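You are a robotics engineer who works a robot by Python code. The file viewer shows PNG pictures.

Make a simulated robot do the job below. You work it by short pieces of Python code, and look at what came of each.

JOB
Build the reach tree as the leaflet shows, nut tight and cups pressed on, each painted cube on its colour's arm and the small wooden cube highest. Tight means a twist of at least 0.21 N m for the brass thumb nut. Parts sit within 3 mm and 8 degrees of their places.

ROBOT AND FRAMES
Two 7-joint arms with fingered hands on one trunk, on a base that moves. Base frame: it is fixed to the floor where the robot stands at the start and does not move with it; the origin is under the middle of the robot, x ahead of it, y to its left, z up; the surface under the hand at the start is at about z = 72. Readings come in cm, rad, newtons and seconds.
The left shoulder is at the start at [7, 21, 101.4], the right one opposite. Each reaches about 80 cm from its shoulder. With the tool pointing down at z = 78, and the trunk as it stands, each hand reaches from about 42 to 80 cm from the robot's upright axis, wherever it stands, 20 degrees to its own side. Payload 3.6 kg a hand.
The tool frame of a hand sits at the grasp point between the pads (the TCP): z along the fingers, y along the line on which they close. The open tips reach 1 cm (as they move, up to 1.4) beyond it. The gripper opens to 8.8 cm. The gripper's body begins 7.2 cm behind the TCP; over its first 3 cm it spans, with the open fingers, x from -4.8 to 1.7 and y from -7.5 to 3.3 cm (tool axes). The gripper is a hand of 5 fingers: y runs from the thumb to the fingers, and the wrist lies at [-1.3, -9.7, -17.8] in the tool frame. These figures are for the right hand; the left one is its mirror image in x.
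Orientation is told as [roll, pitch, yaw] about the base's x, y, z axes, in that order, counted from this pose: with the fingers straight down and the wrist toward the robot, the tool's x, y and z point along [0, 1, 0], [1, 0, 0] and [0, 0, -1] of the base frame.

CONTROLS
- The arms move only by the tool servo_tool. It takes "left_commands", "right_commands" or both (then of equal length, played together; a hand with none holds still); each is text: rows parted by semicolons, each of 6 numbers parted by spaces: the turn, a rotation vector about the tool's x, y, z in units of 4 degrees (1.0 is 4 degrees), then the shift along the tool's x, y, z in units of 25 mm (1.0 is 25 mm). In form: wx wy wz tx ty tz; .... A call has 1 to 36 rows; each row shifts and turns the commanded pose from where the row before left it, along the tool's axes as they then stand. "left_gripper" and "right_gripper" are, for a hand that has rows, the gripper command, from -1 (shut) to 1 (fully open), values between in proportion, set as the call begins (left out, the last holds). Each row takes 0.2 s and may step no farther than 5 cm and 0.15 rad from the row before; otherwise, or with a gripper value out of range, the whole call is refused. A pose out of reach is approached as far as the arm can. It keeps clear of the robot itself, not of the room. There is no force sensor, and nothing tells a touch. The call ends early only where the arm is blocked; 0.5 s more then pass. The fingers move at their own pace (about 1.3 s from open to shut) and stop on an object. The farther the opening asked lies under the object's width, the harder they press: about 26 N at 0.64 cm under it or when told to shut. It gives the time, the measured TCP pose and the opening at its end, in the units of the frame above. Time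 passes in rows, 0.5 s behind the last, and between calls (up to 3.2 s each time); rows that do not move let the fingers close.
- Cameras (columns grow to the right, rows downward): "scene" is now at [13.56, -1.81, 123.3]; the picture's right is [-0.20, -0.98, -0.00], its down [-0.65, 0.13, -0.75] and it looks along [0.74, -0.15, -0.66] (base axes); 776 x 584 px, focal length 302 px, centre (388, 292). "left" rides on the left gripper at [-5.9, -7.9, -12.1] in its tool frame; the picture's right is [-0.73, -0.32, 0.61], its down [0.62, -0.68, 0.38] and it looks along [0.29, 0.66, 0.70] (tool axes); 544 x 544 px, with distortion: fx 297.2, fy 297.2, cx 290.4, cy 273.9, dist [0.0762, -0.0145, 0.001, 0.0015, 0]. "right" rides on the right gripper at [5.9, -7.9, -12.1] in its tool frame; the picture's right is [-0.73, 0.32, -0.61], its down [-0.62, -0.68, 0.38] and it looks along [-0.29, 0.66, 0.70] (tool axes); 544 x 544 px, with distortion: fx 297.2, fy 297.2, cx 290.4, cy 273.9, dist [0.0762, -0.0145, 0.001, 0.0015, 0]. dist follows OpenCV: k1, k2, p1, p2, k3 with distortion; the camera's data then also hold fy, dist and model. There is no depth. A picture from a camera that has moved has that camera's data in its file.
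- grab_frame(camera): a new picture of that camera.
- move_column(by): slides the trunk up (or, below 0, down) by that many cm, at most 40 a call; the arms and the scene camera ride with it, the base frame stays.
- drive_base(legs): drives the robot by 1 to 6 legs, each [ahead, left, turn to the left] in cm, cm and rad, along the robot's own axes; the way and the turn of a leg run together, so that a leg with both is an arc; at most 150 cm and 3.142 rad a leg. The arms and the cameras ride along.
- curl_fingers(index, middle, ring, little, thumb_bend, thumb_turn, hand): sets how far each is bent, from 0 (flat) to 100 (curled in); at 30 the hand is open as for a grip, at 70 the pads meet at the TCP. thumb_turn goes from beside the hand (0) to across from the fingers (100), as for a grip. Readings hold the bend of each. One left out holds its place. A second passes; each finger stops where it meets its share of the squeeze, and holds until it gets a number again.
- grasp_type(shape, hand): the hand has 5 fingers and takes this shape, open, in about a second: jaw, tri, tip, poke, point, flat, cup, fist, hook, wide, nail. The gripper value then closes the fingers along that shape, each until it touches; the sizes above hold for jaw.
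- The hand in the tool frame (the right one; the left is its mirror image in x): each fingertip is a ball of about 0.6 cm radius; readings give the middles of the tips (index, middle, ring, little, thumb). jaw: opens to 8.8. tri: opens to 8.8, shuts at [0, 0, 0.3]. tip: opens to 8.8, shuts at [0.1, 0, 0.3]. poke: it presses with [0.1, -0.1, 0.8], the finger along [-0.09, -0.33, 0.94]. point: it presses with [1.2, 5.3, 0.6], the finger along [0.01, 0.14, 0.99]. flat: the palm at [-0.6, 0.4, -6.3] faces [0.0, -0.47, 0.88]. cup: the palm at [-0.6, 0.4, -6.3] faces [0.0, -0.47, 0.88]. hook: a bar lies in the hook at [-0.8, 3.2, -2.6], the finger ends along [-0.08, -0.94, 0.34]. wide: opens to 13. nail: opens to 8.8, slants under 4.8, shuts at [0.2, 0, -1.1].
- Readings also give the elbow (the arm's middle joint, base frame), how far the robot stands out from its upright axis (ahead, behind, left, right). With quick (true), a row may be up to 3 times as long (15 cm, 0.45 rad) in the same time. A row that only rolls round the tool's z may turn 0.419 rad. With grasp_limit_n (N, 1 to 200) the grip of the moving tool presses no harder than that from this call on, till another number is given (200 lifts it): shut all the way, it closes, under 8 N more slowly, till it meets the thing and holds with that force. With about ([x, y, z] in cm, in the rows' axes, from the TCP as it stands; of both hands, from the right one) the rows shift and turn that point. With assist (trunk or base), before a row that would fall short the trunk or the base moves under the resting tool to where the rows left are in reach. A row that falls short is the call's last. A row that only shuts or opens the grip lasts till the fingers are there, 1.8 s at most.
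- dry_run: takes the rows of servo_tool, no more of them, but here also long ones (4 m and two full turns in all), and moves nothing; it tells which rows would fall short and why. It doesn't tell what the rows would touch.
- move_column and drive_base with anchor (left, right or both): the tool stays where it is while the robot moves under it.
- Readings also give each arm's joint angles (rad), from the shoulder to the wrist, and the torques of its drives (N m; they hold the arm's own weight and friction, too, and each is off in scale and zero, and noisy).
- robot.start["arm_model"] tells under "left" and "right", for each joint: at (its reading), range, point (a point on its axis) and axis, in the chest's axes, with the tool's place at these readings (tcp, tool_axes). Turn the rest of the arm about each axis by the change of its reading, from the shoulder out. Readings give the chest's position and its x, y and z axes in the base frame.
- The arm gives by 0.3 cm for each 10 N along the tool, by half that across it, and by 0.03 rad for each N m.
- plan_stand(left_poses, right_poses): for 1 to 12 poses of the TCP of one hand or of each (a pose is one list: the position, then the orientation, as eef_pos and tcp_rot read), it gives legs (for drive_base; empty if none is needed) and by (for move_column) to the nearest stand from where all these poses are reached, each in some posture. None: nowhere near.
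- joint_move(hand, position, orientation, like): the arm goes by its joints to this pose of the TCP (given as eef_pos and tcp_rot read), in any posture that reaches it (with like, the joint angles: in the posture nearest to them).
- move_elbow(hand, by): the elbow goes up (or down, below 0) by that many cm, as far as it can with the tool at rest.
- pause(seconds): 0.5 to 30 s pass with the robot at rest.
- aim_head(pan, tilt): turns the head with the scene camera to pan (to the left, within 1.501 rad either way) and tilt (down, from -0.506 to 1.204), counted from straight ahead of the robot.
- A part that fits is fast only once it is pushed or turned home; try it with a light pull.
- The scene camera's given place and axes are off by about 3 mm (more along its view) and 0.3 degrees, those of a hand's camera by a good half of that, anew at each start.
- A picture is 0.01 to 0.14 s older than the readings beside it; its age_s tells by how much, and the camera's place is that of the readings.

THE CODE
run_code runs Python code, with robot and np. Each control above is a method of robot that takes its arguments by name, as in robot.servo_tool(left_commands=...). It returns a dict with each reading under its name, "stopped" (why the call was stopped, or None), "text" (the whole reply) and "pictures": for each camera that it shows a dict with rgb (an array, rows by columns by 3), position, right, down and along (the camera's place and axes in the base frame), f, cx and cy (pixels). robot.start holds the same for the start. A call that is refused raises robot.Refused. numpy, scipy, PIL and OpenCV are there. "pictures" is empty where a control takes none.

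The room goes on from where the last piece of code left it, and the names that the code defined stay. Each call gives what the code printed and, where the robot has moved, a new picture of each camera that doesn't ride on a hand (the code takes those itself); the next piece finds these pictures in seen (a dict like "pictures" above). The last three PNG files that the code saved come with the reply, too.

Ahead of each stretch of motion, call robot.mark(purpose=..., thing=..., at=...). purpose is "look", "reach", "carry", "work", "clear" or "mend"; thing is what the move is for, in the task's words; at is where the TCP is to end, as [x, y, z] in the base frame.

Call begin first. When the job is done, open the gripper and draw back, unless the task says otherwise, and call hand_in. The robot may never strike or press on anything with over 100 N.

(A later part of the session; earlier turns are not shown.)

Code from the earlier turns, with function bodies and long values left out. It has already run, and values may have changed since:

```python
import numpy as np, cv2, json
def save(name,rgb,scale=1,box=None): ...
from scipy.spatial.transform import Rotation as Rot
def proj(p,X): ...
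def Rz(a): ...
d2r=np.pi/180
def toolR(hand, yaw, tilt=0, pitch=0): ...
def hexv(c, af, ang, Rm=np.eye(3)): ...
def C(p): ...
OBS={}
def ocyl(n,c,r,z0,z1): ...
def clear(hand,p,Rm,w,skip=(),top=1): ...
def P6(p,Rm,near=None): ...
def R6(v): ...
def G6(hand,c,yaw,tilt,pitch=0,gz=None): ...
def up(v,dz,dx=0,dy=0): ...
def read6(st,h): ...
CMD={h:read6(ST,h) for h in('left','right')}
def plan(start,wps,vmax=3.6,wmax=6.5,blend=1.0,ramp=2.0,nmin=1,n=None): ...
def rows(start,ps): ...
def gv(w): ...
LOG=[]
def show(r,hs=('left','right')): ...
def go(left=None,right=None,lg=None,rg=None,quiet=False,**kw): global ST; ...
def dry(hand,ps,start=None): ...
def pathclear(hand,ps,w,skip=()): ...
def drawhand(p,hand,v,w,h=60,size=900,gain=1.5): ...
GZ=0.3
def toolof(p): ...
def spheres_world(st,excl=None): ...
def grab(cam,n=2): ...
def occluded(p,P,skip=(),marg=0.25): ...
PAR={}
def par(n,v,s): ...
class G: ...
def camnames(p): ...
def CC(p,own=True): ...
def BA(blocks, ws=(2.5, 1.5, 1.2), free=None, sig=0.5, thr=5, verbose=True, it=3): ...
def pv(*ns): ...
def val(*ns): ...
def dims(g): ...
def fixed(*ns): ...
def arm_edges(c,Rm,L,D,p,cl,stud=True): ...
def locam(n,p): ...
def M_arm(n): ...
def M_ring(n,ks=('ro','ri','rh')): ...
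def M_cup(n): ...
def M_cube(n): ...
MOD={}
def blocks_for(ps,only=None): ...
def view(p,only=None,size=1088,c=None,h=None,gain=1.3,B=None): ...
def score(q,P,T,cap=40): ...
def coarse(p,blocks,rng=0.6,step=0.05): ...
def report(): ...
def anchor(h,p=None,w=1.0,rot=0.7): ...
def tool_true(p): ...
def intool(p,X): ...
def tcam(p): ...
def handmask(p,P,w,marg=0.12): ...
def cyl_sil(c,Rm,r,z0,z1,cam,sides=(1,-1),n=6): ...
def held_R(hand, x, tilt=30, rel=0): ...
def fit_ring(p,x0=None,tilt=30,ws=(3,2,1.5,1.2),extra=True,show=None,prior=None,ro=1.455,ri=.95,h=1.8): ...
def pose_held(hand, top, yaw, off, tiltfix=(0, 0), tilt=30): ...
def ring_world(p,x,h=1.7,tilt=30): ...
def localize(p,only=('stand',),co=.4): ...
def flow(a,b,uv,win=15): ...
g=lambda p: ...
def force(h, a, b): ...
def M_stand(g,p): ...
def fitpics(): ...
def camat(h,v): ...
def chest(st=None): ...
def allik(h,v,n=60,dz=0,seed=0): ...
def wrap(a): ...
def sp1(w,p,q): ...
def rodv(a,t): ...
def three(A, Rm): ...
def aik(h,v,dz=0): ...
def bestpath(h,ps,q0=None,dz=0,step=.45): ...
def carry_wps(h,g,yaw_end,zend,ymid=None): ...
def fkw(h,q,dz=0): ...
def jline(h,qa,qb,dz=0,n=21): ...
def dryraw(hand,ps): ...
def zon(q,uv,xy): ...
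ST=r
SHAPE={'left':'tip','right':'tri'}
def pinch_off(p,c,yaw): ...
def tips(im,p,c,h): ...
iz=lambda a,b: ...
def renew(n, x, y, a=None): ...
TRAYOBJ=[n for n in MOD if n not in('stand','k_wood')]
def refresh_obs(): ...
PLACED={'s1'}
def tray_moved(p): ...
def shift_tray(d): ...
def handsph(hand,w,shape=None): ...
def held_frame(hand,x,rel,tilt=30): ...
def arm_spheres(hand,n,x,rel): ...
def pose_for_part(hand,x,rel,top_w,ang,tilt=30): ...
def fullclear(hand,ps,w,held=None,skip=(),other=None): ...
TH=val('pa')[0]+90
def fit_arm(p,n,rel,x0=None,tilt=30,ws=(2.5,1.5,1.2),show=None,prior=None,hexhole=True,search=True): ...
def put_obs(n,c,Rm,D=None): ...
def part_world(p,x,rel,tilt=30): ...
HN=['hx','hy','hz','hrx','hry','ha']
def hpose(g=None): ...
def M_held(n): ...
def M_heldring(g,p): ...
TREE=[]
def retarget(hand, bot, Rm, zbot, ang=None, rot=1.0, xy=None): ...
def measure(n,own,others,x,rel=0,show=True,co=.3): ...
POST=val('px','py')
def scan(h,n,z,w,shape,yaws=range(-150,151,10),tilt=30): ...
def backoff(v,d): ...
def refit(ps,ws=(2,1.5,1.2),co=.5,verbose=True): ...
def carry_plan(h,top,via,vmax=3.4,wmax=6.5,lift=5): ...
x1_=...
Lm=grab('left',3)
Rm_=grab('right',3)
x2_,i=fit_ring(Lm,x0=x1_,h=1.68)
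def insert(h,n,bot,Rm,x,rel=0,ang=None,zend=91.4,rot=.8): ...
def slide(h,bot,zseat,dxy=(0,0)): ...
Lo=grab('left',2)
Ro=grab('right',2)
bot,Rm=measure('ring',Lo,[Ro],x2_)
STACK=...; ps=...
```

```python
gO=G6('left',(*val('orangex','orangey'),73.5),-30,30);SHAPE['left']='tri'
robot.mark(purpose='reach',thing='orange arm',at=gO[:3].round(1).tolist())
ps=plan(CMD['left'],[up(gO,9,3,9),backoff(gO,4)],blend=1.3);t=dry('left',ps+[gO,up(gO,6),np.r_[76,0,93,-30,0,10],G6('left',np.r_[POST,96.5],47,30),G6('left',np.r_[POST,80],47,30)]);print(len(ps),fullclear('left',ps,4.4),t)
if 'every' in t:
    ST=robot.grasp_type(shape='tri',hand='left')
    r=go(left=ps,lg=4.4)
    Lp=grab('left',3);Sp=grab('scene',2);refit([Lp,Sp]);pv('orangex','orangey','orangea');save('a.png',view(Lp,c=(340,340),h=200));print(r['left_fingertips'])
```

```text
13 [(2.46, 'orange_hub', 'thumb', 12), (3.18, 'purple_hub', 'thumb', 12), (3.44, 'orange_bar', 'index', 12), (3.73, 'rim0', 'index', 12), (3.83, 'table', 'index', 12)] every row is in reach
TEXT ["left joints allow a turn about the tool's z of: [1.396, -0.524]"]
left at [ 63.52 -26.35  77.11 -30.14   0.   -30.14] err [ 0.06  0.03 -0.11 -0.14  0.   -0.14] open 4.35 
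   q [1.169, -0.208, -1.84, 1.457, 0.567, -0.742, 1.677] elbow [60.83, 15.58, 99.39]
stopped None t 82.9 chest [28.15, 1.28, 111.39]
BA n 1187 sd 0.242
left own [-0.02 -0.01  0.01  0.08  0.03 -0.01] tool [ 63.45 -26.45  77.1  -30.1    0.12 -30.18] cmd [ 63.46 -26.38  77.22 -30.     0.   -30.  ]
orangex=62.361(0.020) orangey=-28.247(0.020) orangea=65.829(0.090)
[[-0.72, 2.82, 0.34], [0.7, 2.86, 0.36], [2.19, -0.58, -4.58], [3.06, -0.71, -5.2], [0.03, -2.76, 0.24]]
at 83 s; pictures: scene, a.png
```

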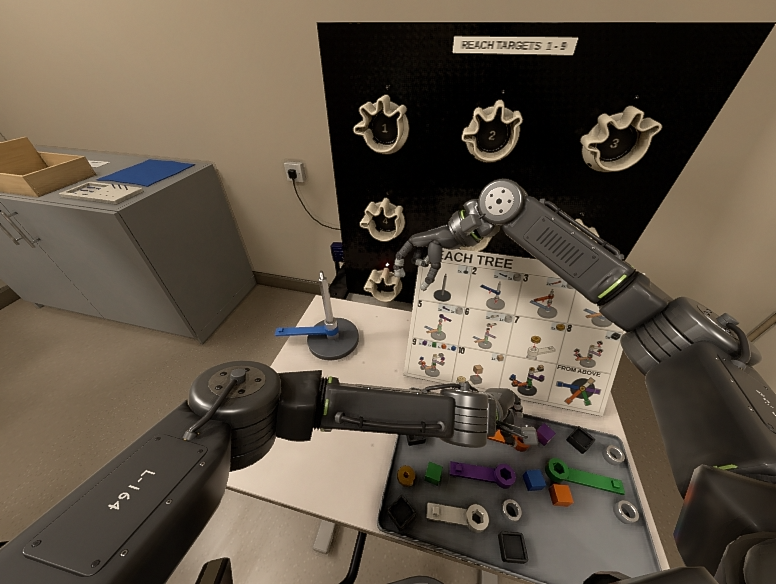

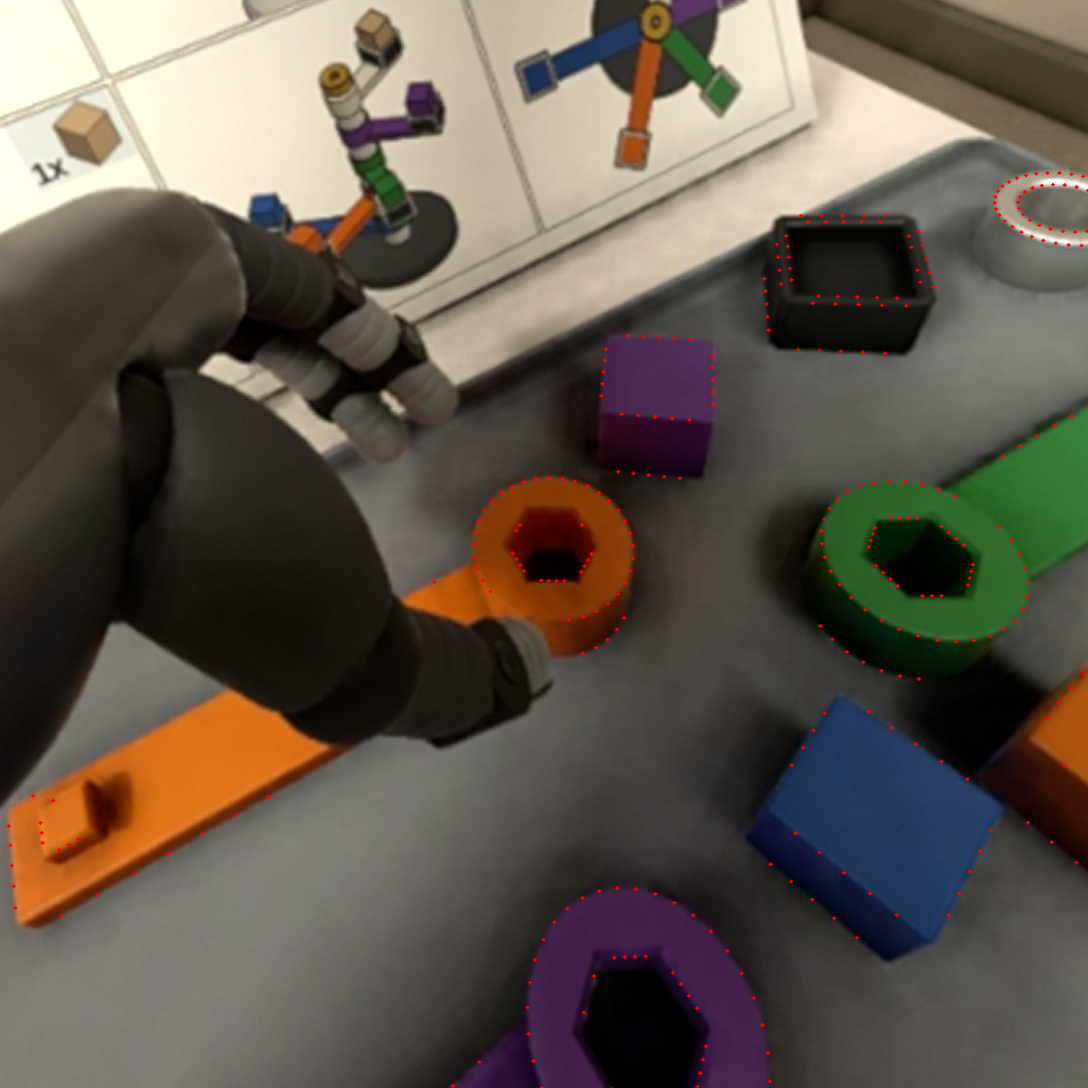

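```python
anchor('left',Lp)
gO=G6('left',(*val('orangex','orangey'),73.5),-30,30)
ps=plan(CMD['left'],[up(gO,2,.25,.45),gO],vmax=1.3,blend=.6);print(fullclear('left',ps,4.35,skip=('table',)),dry('left',ps))
r=go(left=ps,quiet=True)
REL=val('orangea')[0]+30
Lq=grab('left',2);x0_,i=fit_arm(Lq,'orange',REL,show='b.png');print('before closing',x0_.round(2),i['n'],i['sd'])
def drop_obs(n):
    for k in('_hub','_bar','_stud'):OBS.pop(n+k)
    PLACED.add(n);MOD.pop(n);TRAYOBJ.remove(n)
if np.abs(x0_[:2]).max()<.3 and i['n']>40:
    r=go(left=[CMD['left']],lg=0,grasp_limit_n=22,quiet=True);drop_obs('orange')
    Lr=grab('left',2);x1_,i=fit_arm(Lr,'orange',REL,x0=x0_,show='b.png');print('closed',x1_.round(2),i,r['left_opening'])
    top=pose_for_part('left',x1_*[1,1,1,0,0,1],REL,np.r_[POST,94.9+1.94],TH+60);hs=arm_spheres('left','orange',x1_,REL)
    ps=carry_plan('left',top,[np.r_[70,-10,87,-30,0,-5],np.r_[80,3,95,-30,0,25]]);print(top.round(2),len(ps),fullclear('left',ps[3:],3.1,hs),dry('left',ps+[up(top,-15.8)]))
```

```text
anchor left [ 0.02 -0.04 -0.12 -0.11  0.08 -0.16]
[(0.47, 'orange_hub', 'thumb', 4), (1.11, 'orange_bar', 'thumb', 5), (1.14, 'k_purple', 'index', 5), (1.66, 'rim0', 'index', 5), (1.68, 'purple_hub', 'thumb', 5)] every row is in reach
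TEXT ["left joints allow a turn about the tool's z of: [1.047, -0.175]"]
before closing [ 0.01  0.04  0.72  0.59 -0.89  0.44] 57 0.33
TEXT ["left joints allow a turn about the tool's z of: [1.047, -0.175]"]
closed [-0.08  0.12  0.76 -0.43 -1.57 -0.24] {'n': 49, 'sd': np.float64(0.28), 'se': array([0.028, 0.008, 0.046, 0.774, 0.518, 0.315])} 2.74
[ 93.19   7.38  96.34 -30.     0.    47.34] 21 [(1.06, 'stub', 'held', 17), (2.67, 'post', 'held', 17), (5.02, 'c1', 'held', 0), (5.09, 'c2', 'held', 0), (5.73, 'purple_hub', 'thumb', 0)] every row is in reach
at 86 s; pictures: scene, b.png
```

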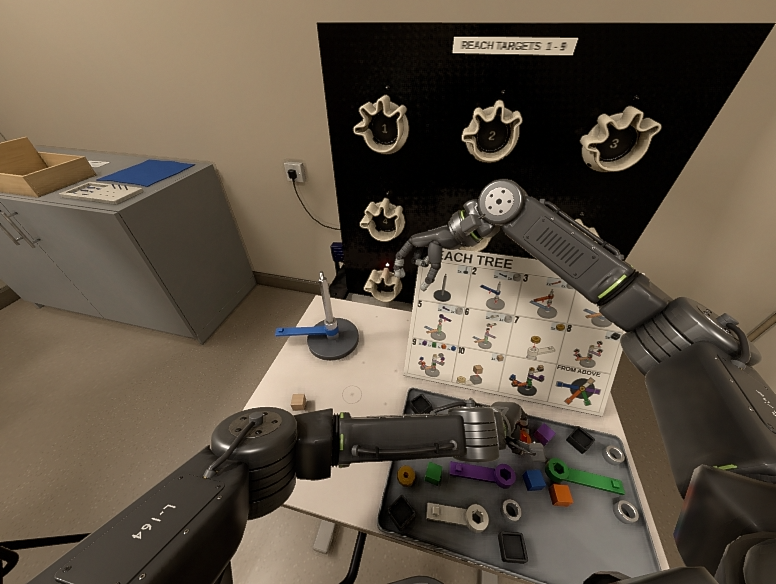

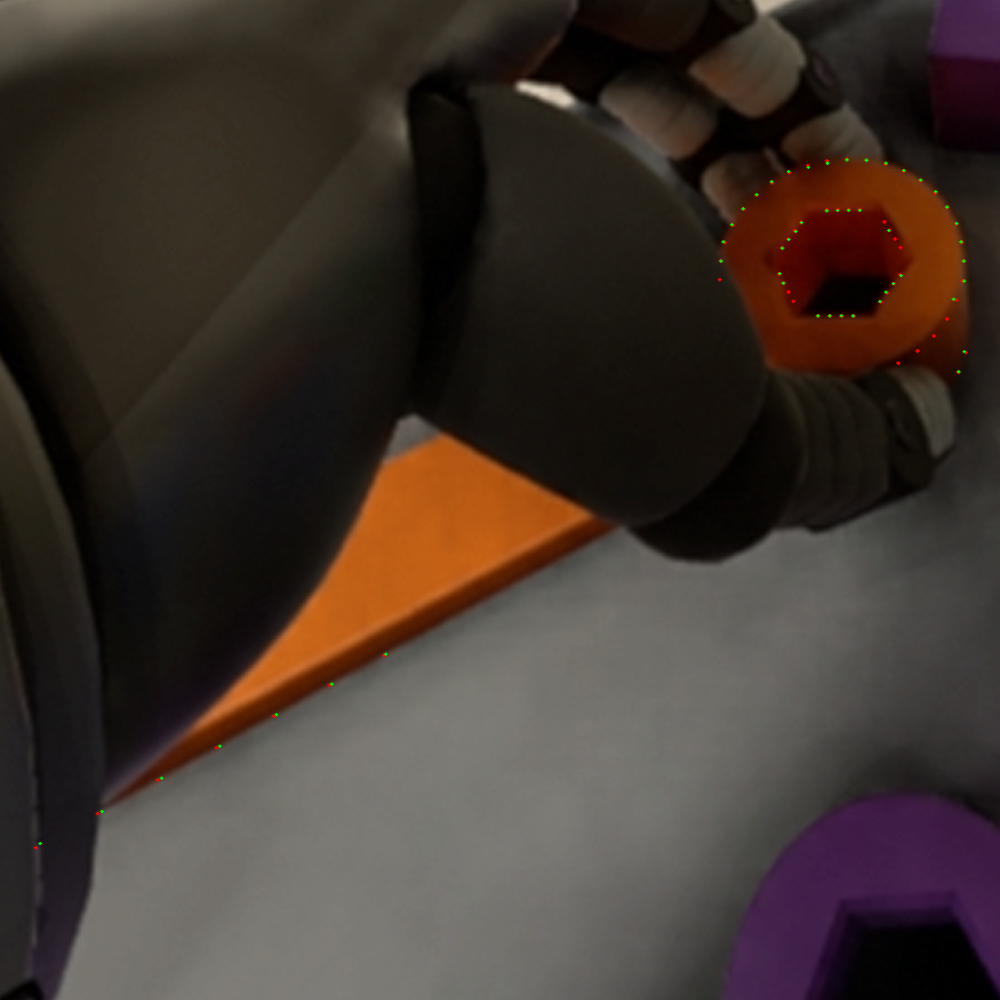

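```python
robot.mark(purpose='carry',thing='orange arm',at=[93.2,7.4,80.5])
r=go(left=ps)
Ls=grab('left',3);Rs=grab('right',3);Ss=grab('scene',3);x2_,i=fit_arm(Ls,'orange',REL,x0=x1_);print(x2_.round(2),i)
bot,Rm=measure('orange',Ls,[Rs,Ss],x2_*[1,1,1,.5,.5,1],REL)
save('b.png',np.hstack([view(Rs,c=(220,210),h=110,size=700),view(Ss,c=(300,290),h=50,size=700)]))
```

```text
TEXT ["left joints allow a turn about the tool's z of: [2.967, -1.047]"]
left at [ 93.21   7.43  96.4  -30.02   0.17  47.1 ] err [ 0.02  0.05  0.06 -0.02  0.17 -0.24] open 2.36 
   q [1.805, 0.279, -1.902, 1.475, 0.986, -1.21, 2.325] elbow [62.77, 30.82, 117.33]
stopped None t 90.9 chest [28.22, 1.36, 111.27]
[-0.16  0.19  0.73 -6.21 -0.88  3.8 ] {'n': 47, 'sd': np.float64(0.24), 'se': array([0.017, 0.008, 0.029, 0.175, 0.308, 0.122])}
one cam [-0.11  0.03] 96.79 | joint top [-0.1   0.04] bot [-0.052 -0.101] zbot 94.87 tilt [-4.2 -1.4] dir 146.1 vs flats 3.2 se [0.03 0.03 0.04 0.46 0.36 0.4 ]
at 91 s; pictures: scene, a.png, b.png
```

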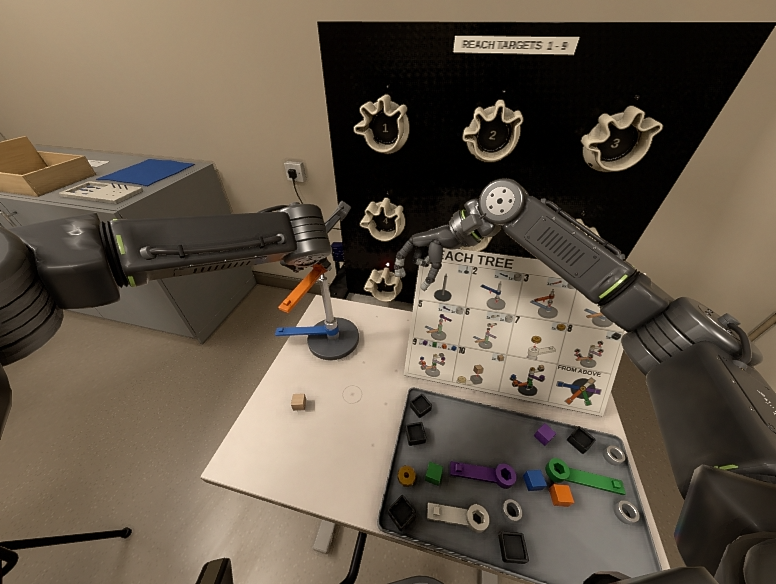

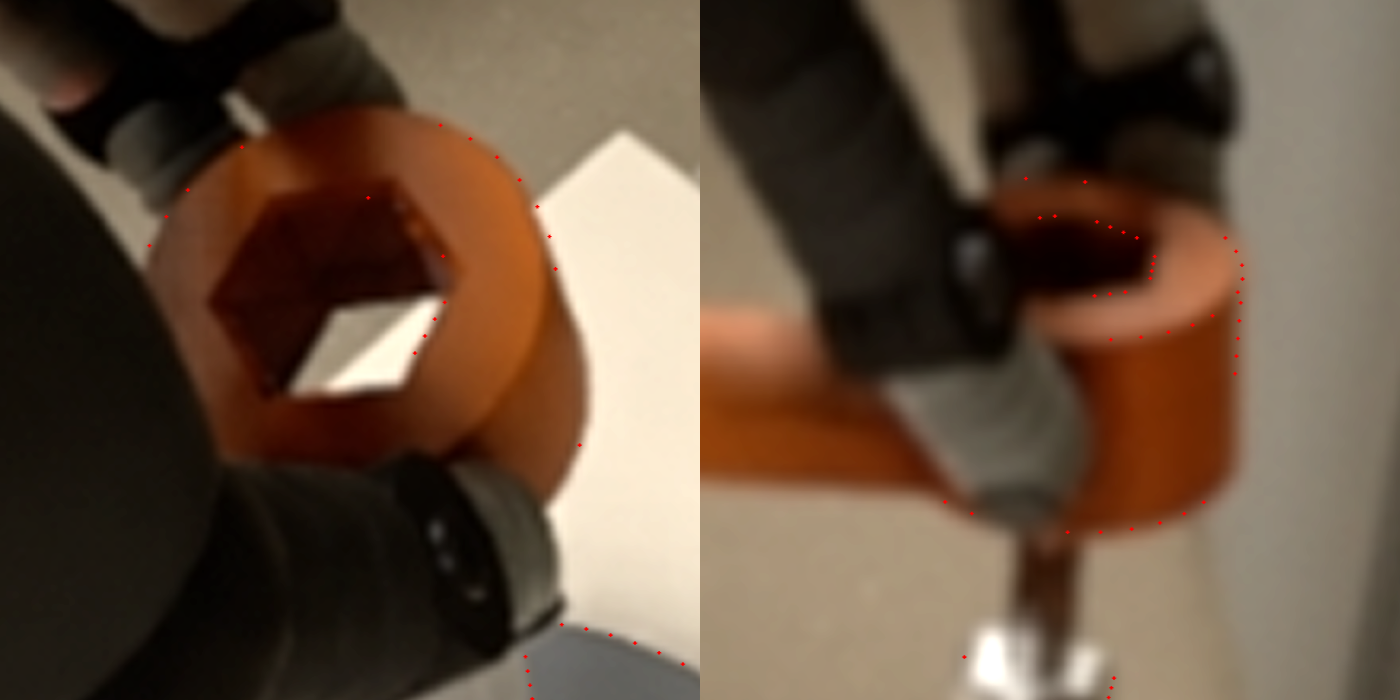

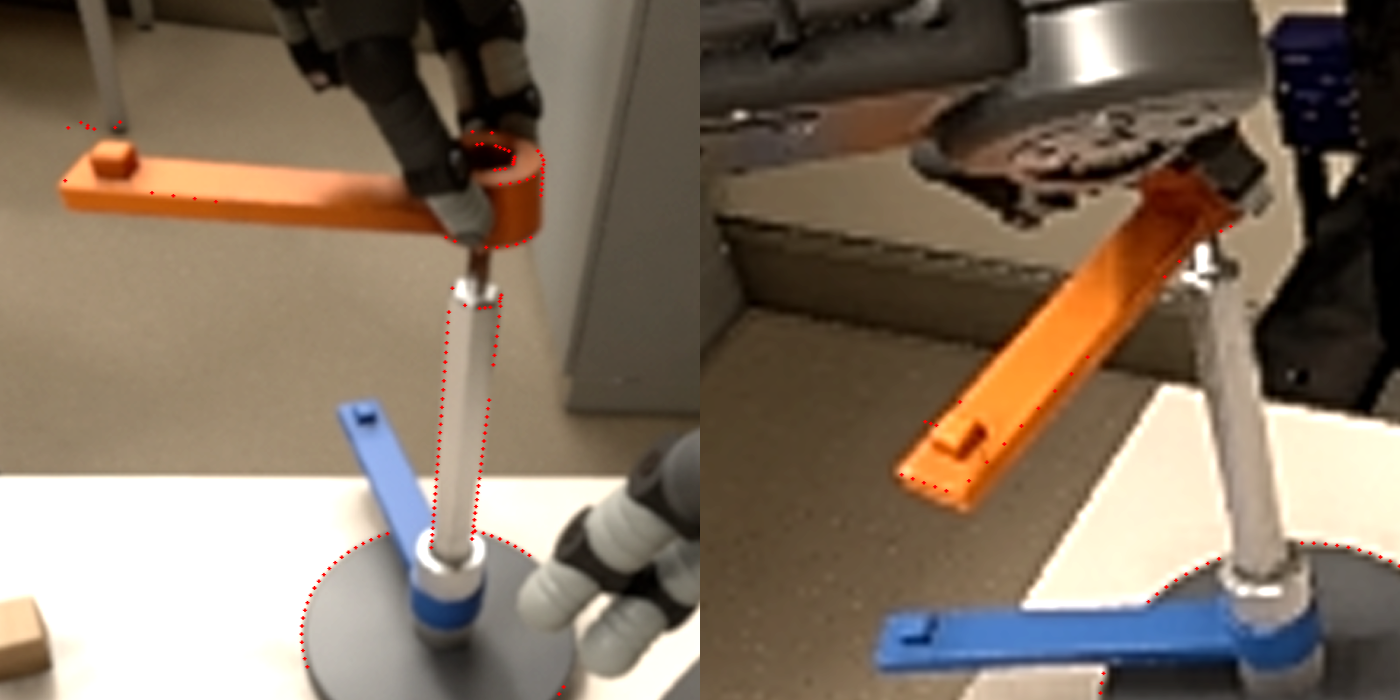

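```python
for k in(-2,-1):print(LOG[k][1]['left_fingertips'],LOG[k][1]['left_bend'],LOG[k][1]['clock'])
def measure(n,own,others,x,rel=0,show=True,co=.3):
    ring=n=='ring';pics=[own]+list(others)
    tw,Rw=part_world(own,np.r_[x,0][:6],rel)
    for p in pics:
        p['zlo']=STACK+.4;p['obs']=dict(p['obs']);p['hide_top']=p is own or tw[2]<95.2
        if ring:p['obs']['held']=('c',tw[:2].copy(),1.45,tw[2]-1.75,tw[2])
        else:
            D={};put_obs(n,tw-Rw[:,2]*1.94,Rw,D);p['obs'].update({'h'+k:v for k,v in D.items()})
        bl=blocks_for([p],['stand']+TREE);coarse(p,bl,co);ow=camnames(p)[1];BA(bl,ws=(2,1.5),free=lambda k:k in ow,verbose=False)
    tw,Rw=part_world(own,np.r_[x,0][:6],rel)
    for k,v,s in zip(HN,list(tw)+[-np.degrees(Rw[1,2]),np.degrees(Rw[0,2]),0 if ring else np.degrees(np.arctan2(Rw[1,0],Rw[0,0]))],[.3,.3,.3,3,3,3]):par(k,v,s)
    one=tw.copy();sk=('held',) if ring else tuple('h'+n+k for k in('_hub','_bar','_stud'))
    m=M_heldring if ring else M_held(n);bl=blocks_for(pics,['stand']+TREE)+[(p,m,sk) for p in pics];ow=sum((camnames(p)[1] for p in pics),[])
    if others:
        def pts(ps):
            o=[]
            for p in ps:
                P,T=m(G(),p);k=~occluded(CC(p),P,sk,marg=0);o.append((CC(p),P[k],T[k]))
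            return o
        d=tw-CC(own)['position'];d/=np.linalg.norm(d);l=np.cross(d,[0,0,1.]);l/=np.linalg.norm(l);e=np.cross(d,l)
        PT_=[(q,P[k],T[k]) for q,P,T in pts(others) for k in [np.linalg.norm(P-tw,axis=1)<3]]
        b=max((sum(score(q,P+d*s+e*u,T) for q,P,T in PT_),s,u) for s in np.arange(-.5,.51,.05) for u in(-.1,-.05,0,.05,.1))
        for k,u in zip(HN,d*b[1]+e*b[2]/2):PAR[k][0]+=u
        if not ring:
            PT_=pts(pics);tp=val('hx','hy','hz');ax=Rw[:,1]
            def sc(a,b):
                dR=Rot.from_rotvec(ax*a*d2r).as_matrix()@Rz(b*d2r);return sum(score(q,(P-tp)@dR.T+tp,T) for q,P,T in PT_)
            b=max((sc(a,b),a,b) for a in np.arange(-5,5.1,.4) for b in np.arange(-4,4.1,.4));PAR['hrx'][0]+=ax[0]*b[1];PAR['hry'][0]+=ax[1]*b[1];PAR['ha'][0]+=b[2]
    BA(bl,ws=(1.6,1.3,1.2),free=lambda k:k in ow or k in HN,verbose=False)
    top,Rm=hpose();bot=top-Rm[:,2]*(1.74 if ring else 1.94);off=bot[:2]-val('px','py');ang=val('ha')[0]
    t,Rt=tool_true(own);Lv=Rt@toolR(own['cam'],0,30).T
    measure.x=np.r_[Lv.T@(top-t-Rt@[0,0,GZ]),np.degrees(Rot.from_matrix(Lv.T@Rm@Rz(-rel*d2r)).as_rotvec())]
    if ring:z=Lv.T@Rm[:,2];measure.x[3:]=np.degrees([-z[1],z[0],0])
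    print('one cam',(one[:2]-val('px','py')).round(2),one[2].round(2),'| joint top',(top[:2]-val('px','py')).round(2),'bot',off.round(3),'zbot',bot[2].round(2),'tilt',val('hrx','hry').round(1),'dir',round(ang,1),'vs flats',round((ang-val('pa')[0])%60-30,1),'se',np.round([BA.se.get(k,0) for k in HN],2),'in hand',measure.x.round(2))
    if show:save('a.png',np.hstack([view(p,c=proj(CC(p),top-[0,0,1]),h=(55 if p is own else 36),size=700) for p in pics[:2]]))
    return bot,Rm
bot,Rm=measure('orange',Ls,[Rs,Ss],x2_,REL)
save('b.png',np.hstack([view(Rs,c=(220,210),h=110,size=700),view(Ss,c=(300,290),h=50,size=700)]))
```

```text
[[-0.83, 1.91, 0.28], [0.8, 1.92, 0.29], [2.09, -0.56, -4.89], [2.93, -0.72, -5.41], [0.05, -2.02, 0.15]] [58.0, 58.0, 97.0, 98.0, 56.0, 100.0] 86.1
[[-0.69, 1.75, 0.31], [0.79, 1.81, 0.35], [2.09, -0.26, -5.45], [3.13, -0.5, -5.91], [-0.12, -2.07, 0.21]] [59.0, 59.0, 100.0, 100.0, 56.0, 100.0] 90.9
one cam [-0.11  0.03] 96.79 | joint top [-0.13  0.04] bot [ 0.063 -0.14 ] zbot 94.88 tilt [-5.3 -5.6] dir 146.0 vs flats 3.0 se [0.03 0.03 0.04 0.31 0.24 0.18] in hand [-0.16  0.2   0.75 -7.61  0.27  3.05]
at 91 s; pictures: a.png, b.png
```

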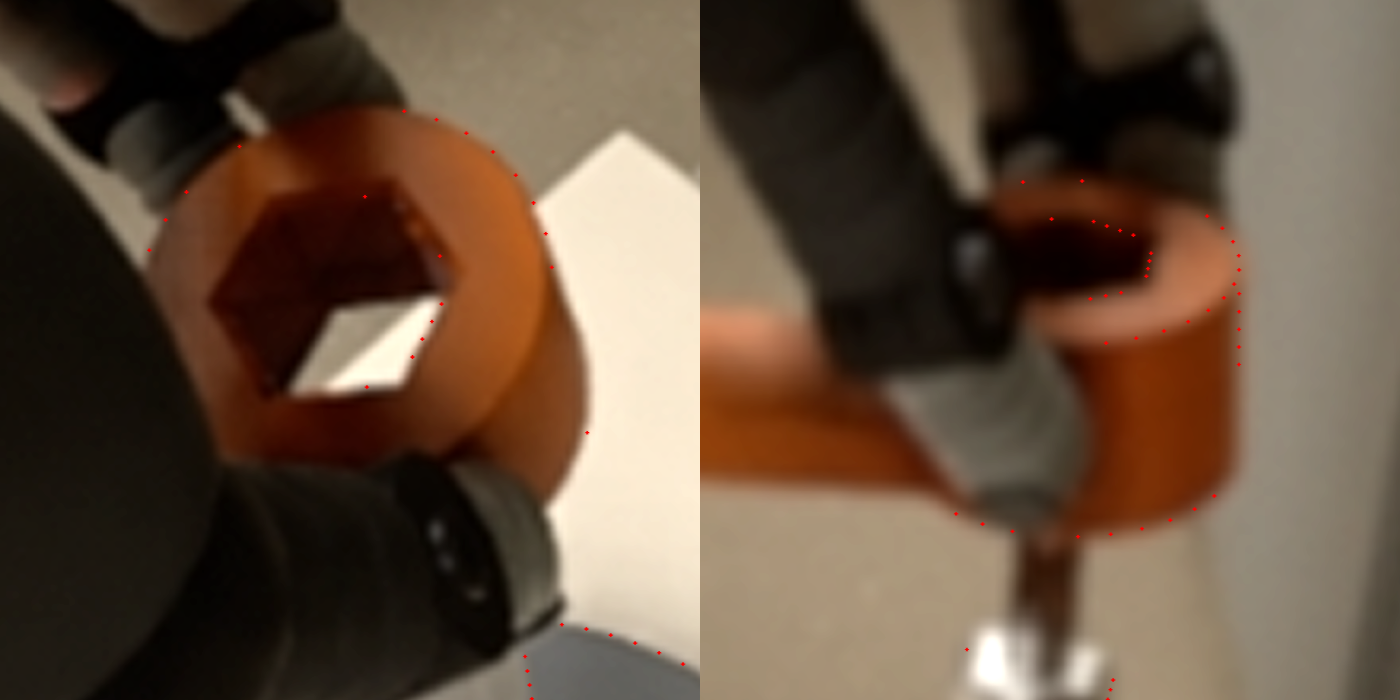

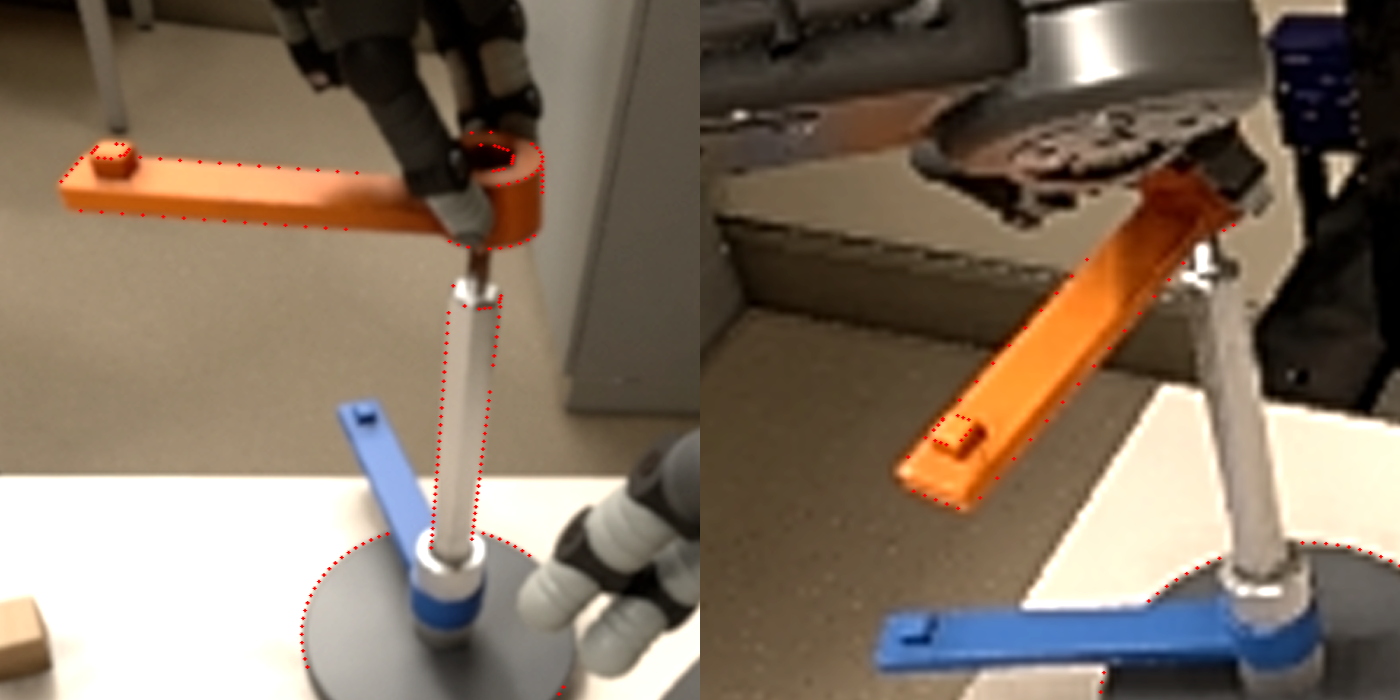

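```python
xo=measure.x.copy();tp,Rh_=held_frame('left',xo,REL);q=tcam(Ls)
im=(255*(Ls['rgb']/255.)**.6).astype(np.uint8);im=cv2.resize(im,None,fx=2,fy=2,interpolation=cv2.INTER_CUBIC)
for z in np.arange(0,13.1,1):
    P=hexv(tp+Rh_[:,2]*z,1.6,30,Rh_);uv=(proj(q,P)*2+.5).round().astype(np.int32);cv2.polylines(im,[uv],True,(255,0,0) if z%4 else (0,255,0),1,cv2.LINE_AA)
save('a.png',im)
t=retarget('left',bot,Rm,80,TH+60,1.0);print(t.round(1),clear('left',t[:3],R6(t),2.5,top=4))
o,lab=handsph('left',2.5);d=o[:,:3]-tp;dd=np.linalg.norm(d-np.outer(d@Rh_[:,2],Rh_[:,2]),axis=1)-o[:,3]-.92
print([(l,round(float(x),2),o[k].round(1).tolist()) for k,(l,x) in enumerate(zip(lab,dd)) if x<.9 and o[k,2]<-2])
```

```text
[ 93.3   7.4  81.5 -22.3  -0.1  44.2] [(0.19, 'post', 'thumb'), (1.26, 't_s2', 'index'), (2.25, 'stub', 'palm'), (2.97, 'blue_hub', 'index')]
[('palm', 0.48, [-0.4, 1.5, -7.2, 1.5]), ('palm', 0.21, [-0.4, 0.0, -8.0, 1.6]), ('palm', 0.73, [-0.4, -1.5, -8.7, 1.6])]
at 91 s; pictures: a.png
```

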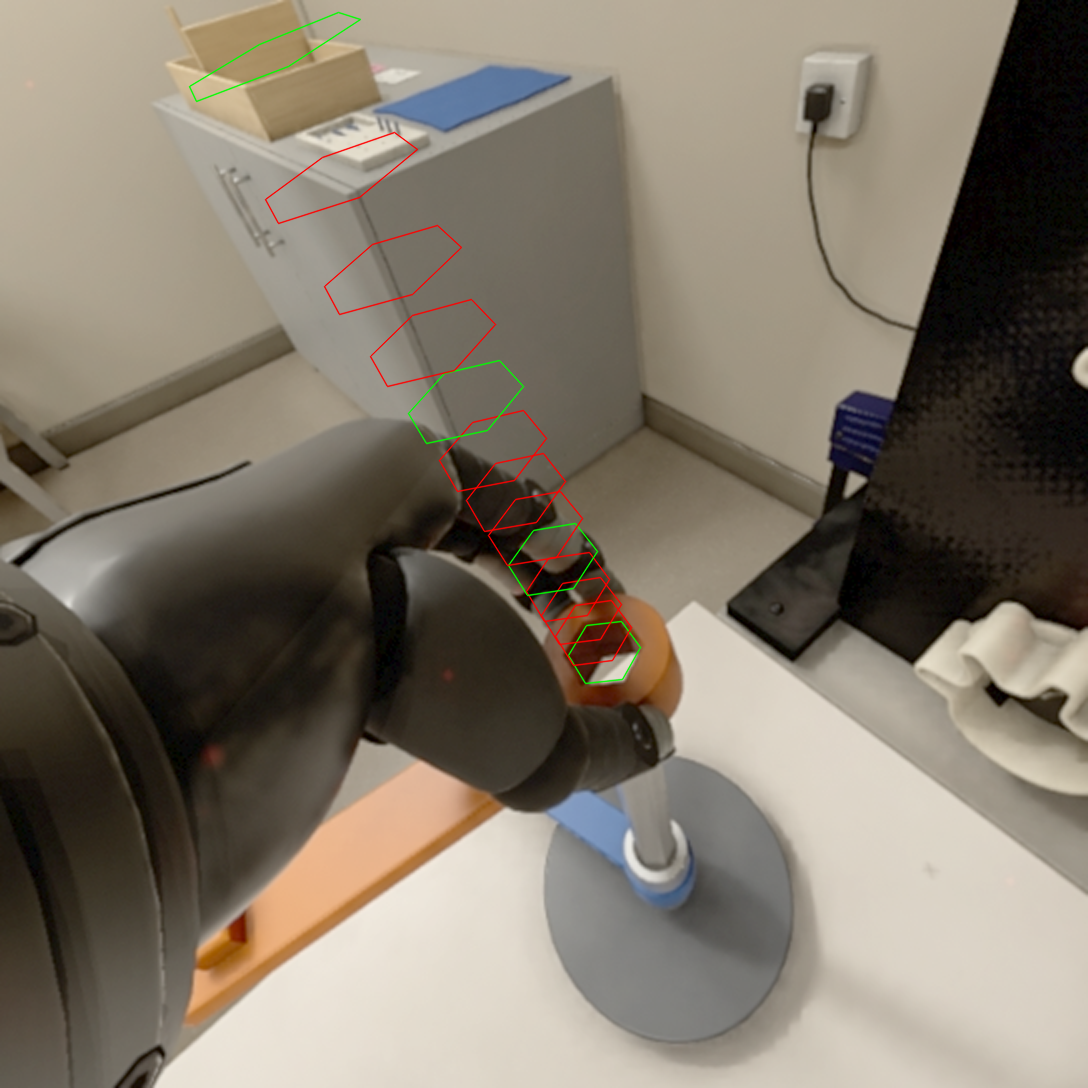

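```python
t0_=retarget('left',bot,Rm,94.7,TH+60,1.0);t1=retarget('left',bot,Rm,92.85,TH+60,1.0)
r=go(left=plan(CMD['left'],[t0_,t1],vmax=.8,wmax=3,blend=.5,ramp=1));print(r['left_fingertips'])
Lt=grab('left',3);Rt_=grab('right',3);St=grab('scene',3)
bot,Rm=measure('orange',Lt,[Rt_,St],xo,REL);xo=measure.x.copy()
save('b.png',np.hstack([view(Rt_,c=(220,210),h=110,size=700),view(St,c=(300,290),h=50,size=700)]))
```

```text
TEXT ["left joints allow a turn about the tool's z of: [2.618, -0.873]"]
left at [ 93.41   7.47  94.45 -22.06   0.    44.12] err [ 0.14  0.09  0.12  0.24  0.09 -0.1 ] open 2.38 
   q [1.799, 0.218, -1.932, 1.368, 1.089, -1.215, 2.152] elbow [62.8, 28.89, 116.97]
stopped None t 93.0 chest [28.19, 1.42, 111.22]
[[-0.69, 1.75, 0.31], [0.78, 1.88, 0.24], [2.09, -0.26, -5.45], [3.13, -0.5, -5.91], [0.13, -2.05, 0.24]]
one cam [ 0.05 -0.04] 94.81 | joint top [ 0.04 -0.03] bot [ 0.07  -0.036] zbot 92.88 tilt [-0.  -0.9] dir 139.9 vs flats -3.0 se [0.03 0.03 0.04 0.34 0.3  0.2 ] in hand [-0.16  0.21  0.74 -8.47 -0.4  -0.01]
at 93 s; pictures: scene, a.png, b.png
```

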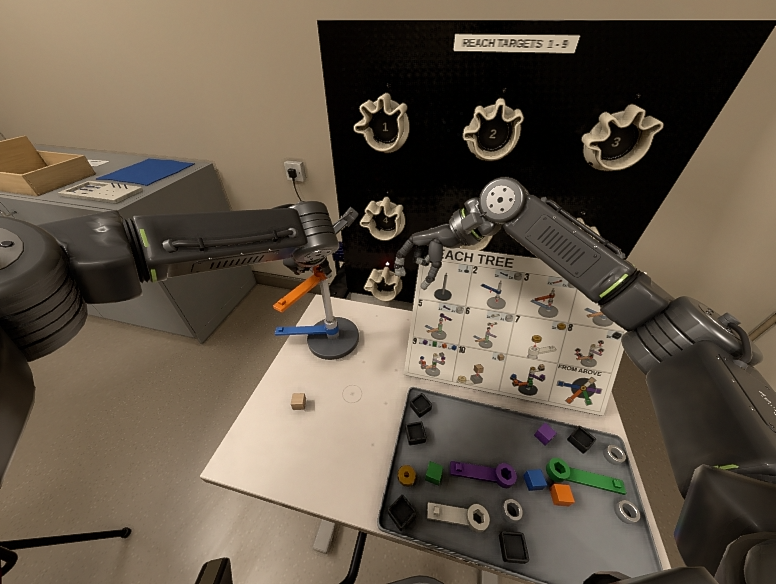

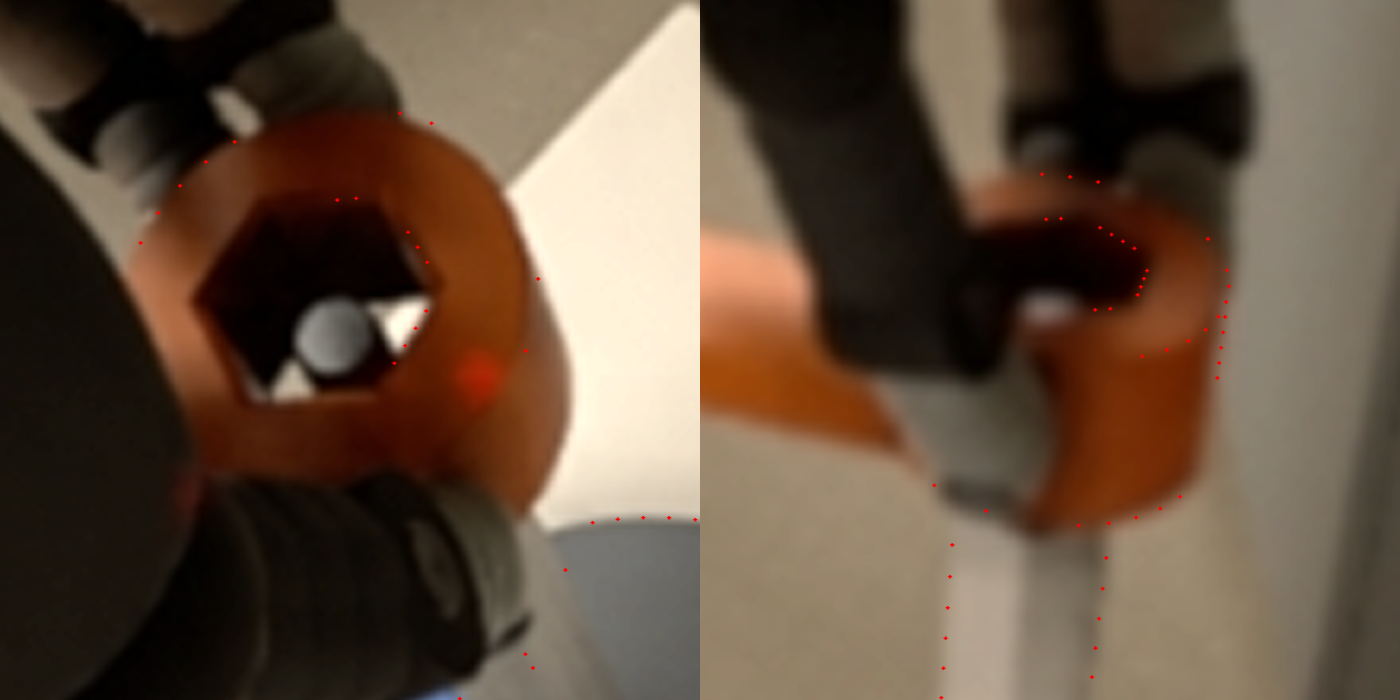

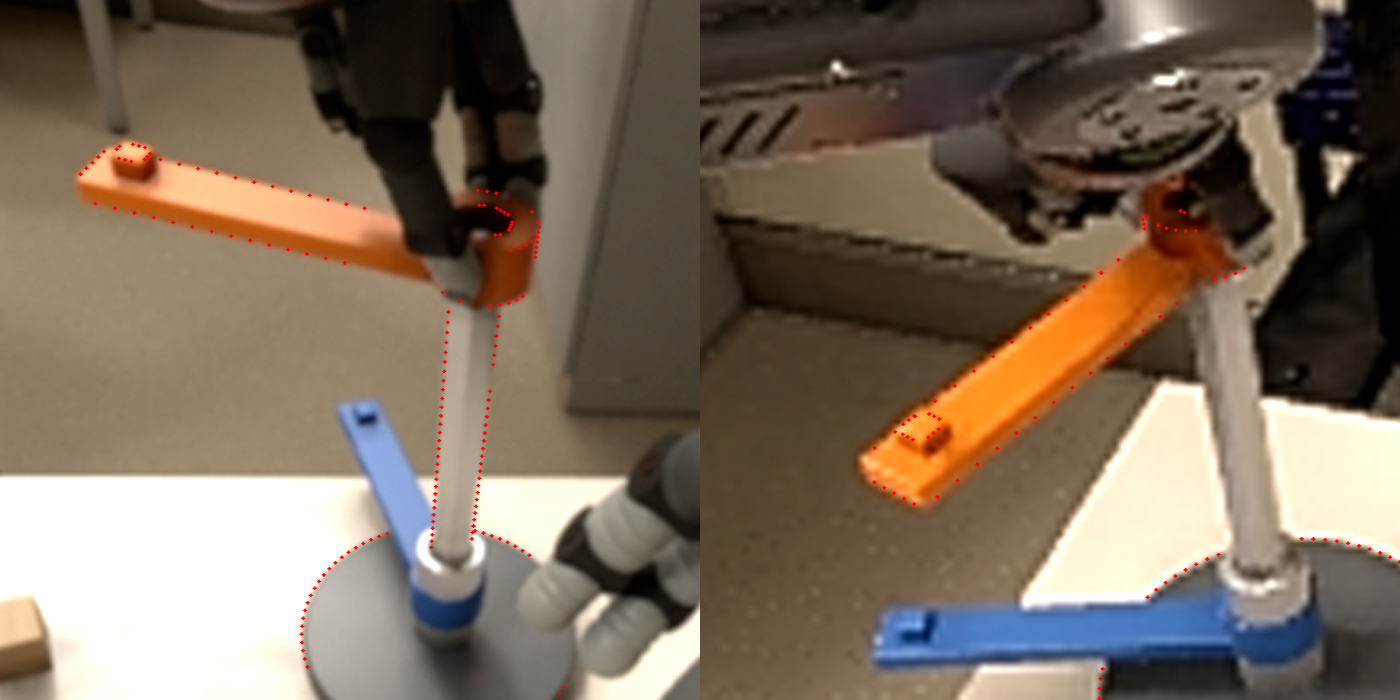

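```python
ref=ST;t1=retarget('left',bot,Rm,92.7,TH+60-.7,.6);t3=retarget('left',bot,Rm,91.4,TH+60-.7,.6)
r=go(left=plan(CMD['left'],[t1],n=2)+plan(t1,[t3],vmax=.35,ramp=.01));print(force('left',ref,ST),r['left_fingertips'])
Lt=grab('left',3);Rt_=grab('right',3);St=grab('scene',3)
bot,Rm=measure('orange',Lt,[Rt_,St],xo,REL);xo=measure.x.copy()
```

```text
TEXT ["left joints allow a turn about the tool's z of: [2.618, -0.873]"]
left at [ 93.34   7.39  92.96 -22.06   0.06  46.29] err [ 0.13 -0.03  0.11 -0.15 -0.22 -0.22] open 2.38 
   q [1.77, 0.201, -1.941, 1.358, 1.065, -1.23, 2.199] elbow [63.33, 28.43, 116.14]
stopped None t 94.7 chest [28.2, 1.44, 111.22]
[0.5 1.3 1. ] [[-0.69, 1.75, 0.31], [0.68, 1.77, 0.29], [2.09, -0.26, -5.45], [3.13, -0.5, -5.91], [0.0, -2.1, 0.33]]
one cam [-0.06 -0.05] 93.24 | joint top [-0.04 -0.01] bot [-0.007  0.01 ] zbot 91.24 tilt [ 0.7 -0.9] dir 143.5 vs flats 0.5 se [0.03 0.03 0.04 0.34 0.32 0.19] in hand [-0.14  0.22  0.63 -8.12 -0.88  1.48]
at 95 s; pictures: scene, a.png
```

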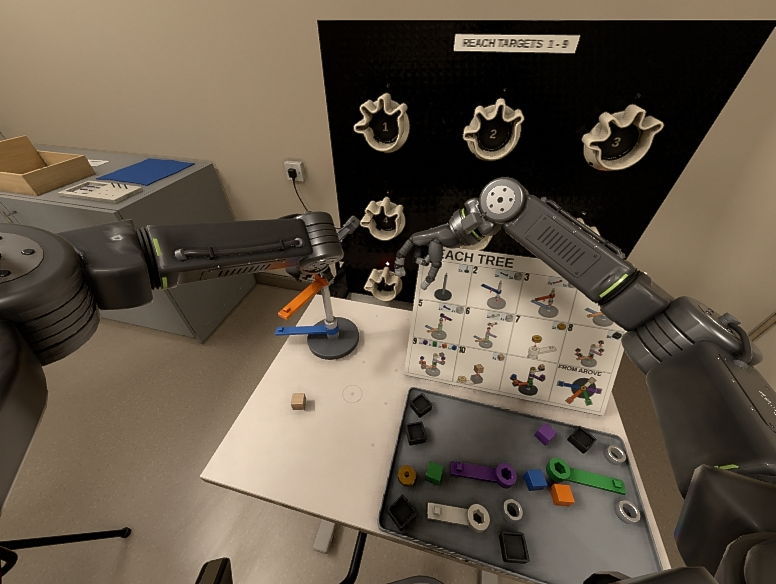

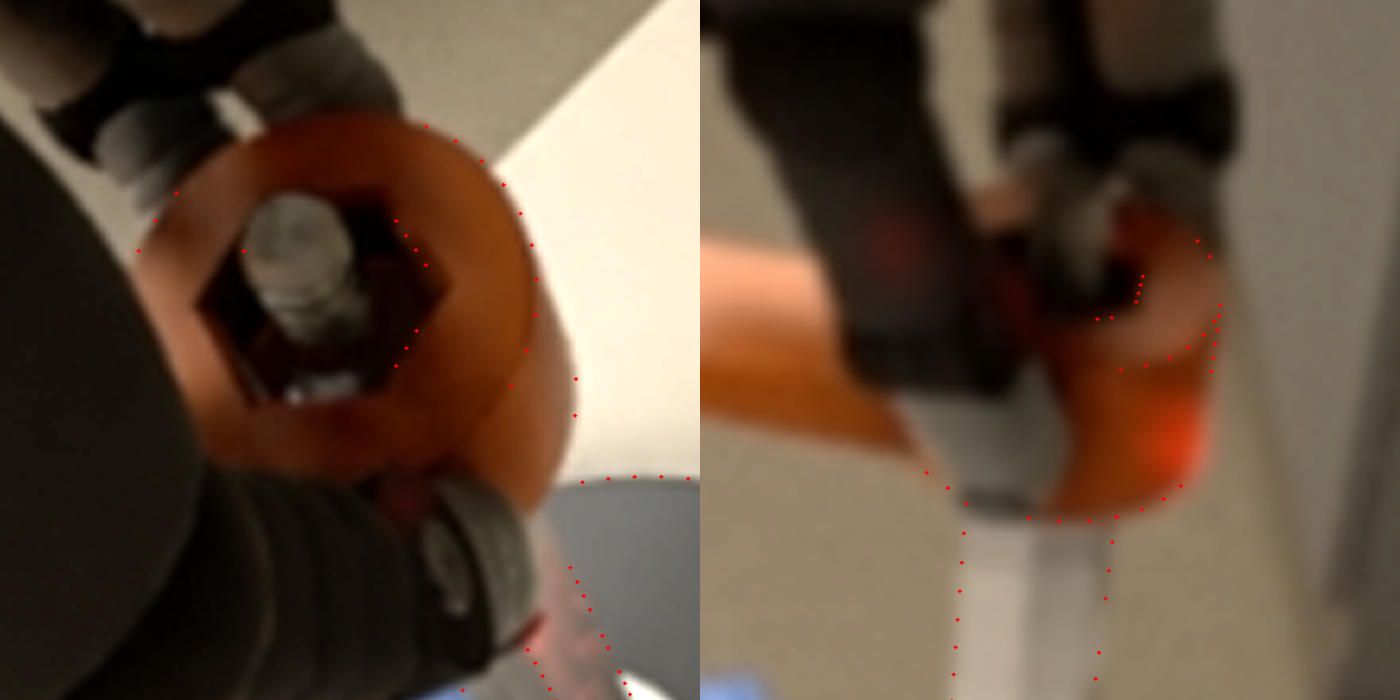

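```python
def rot_about(v,c,axis,deg):
    dR=Rot.from_rotvec(np.asarray(axis,float)*deg*d2r).as_matrix();return P6(c+dR@(v[:3]-c),dR@R6(v),v[5])
a=CMD['left'];c=bot+[0,0,1];ax=Rz(a[5]*d2r)[:,0];b=rot_about(a,c,ax,-1.5);ref=ST
end=up(b,79.14-bot[2]);ps=plan(a,[up(b,-4),end],vmax=1.2,ramp=2.5);print(dry('left',ps),end.round(1))
r=go(left=ps)
Lu=grab('left',3);Ru=grab('right',3);Su=grab('scene',3)
bot,Rm=measure('orange',Lu,[Ru,Su],xo,REL);save('b.png',np.hstack([Lu['rgb'],Ru['rgb']]),1.3)
```

```text
every row is in reach [ 93.2   7.4  80.7 -23.4   0.3  46.5]
TEXT ["left joints allow a turn about the tool's z of: [2.443, -0.873]"]
left at [ 93.14   7.32  80.75 -23.2    0.46  46.24] err [-0.06 -0.11  0.    0.2   0.19 -0.27] open 2.44 
   q [1.543, 0.147, -2.035, 1.244, 0.864, -1.084, 2.351] elbow [63.97, 26.76, 109.35]
stopped None t 97.9 chest [28.16, 1.52, 111.45]
one cam [-0.05 -0.  ] 81.15 | joint top [-0.05 -0.03] bot [-0.05  -0.065] zbot 79.33 tilt [-1.   0.1] dir 143.8 vs flats 0.9 se [0.02 0.02 0.05 0.51 0.37 0.2 ] in hand [-0.16  0.21  0.76 -7.39  0.53  1.7 ]
at 98 s; pictures: scene, a.png, b.png
```

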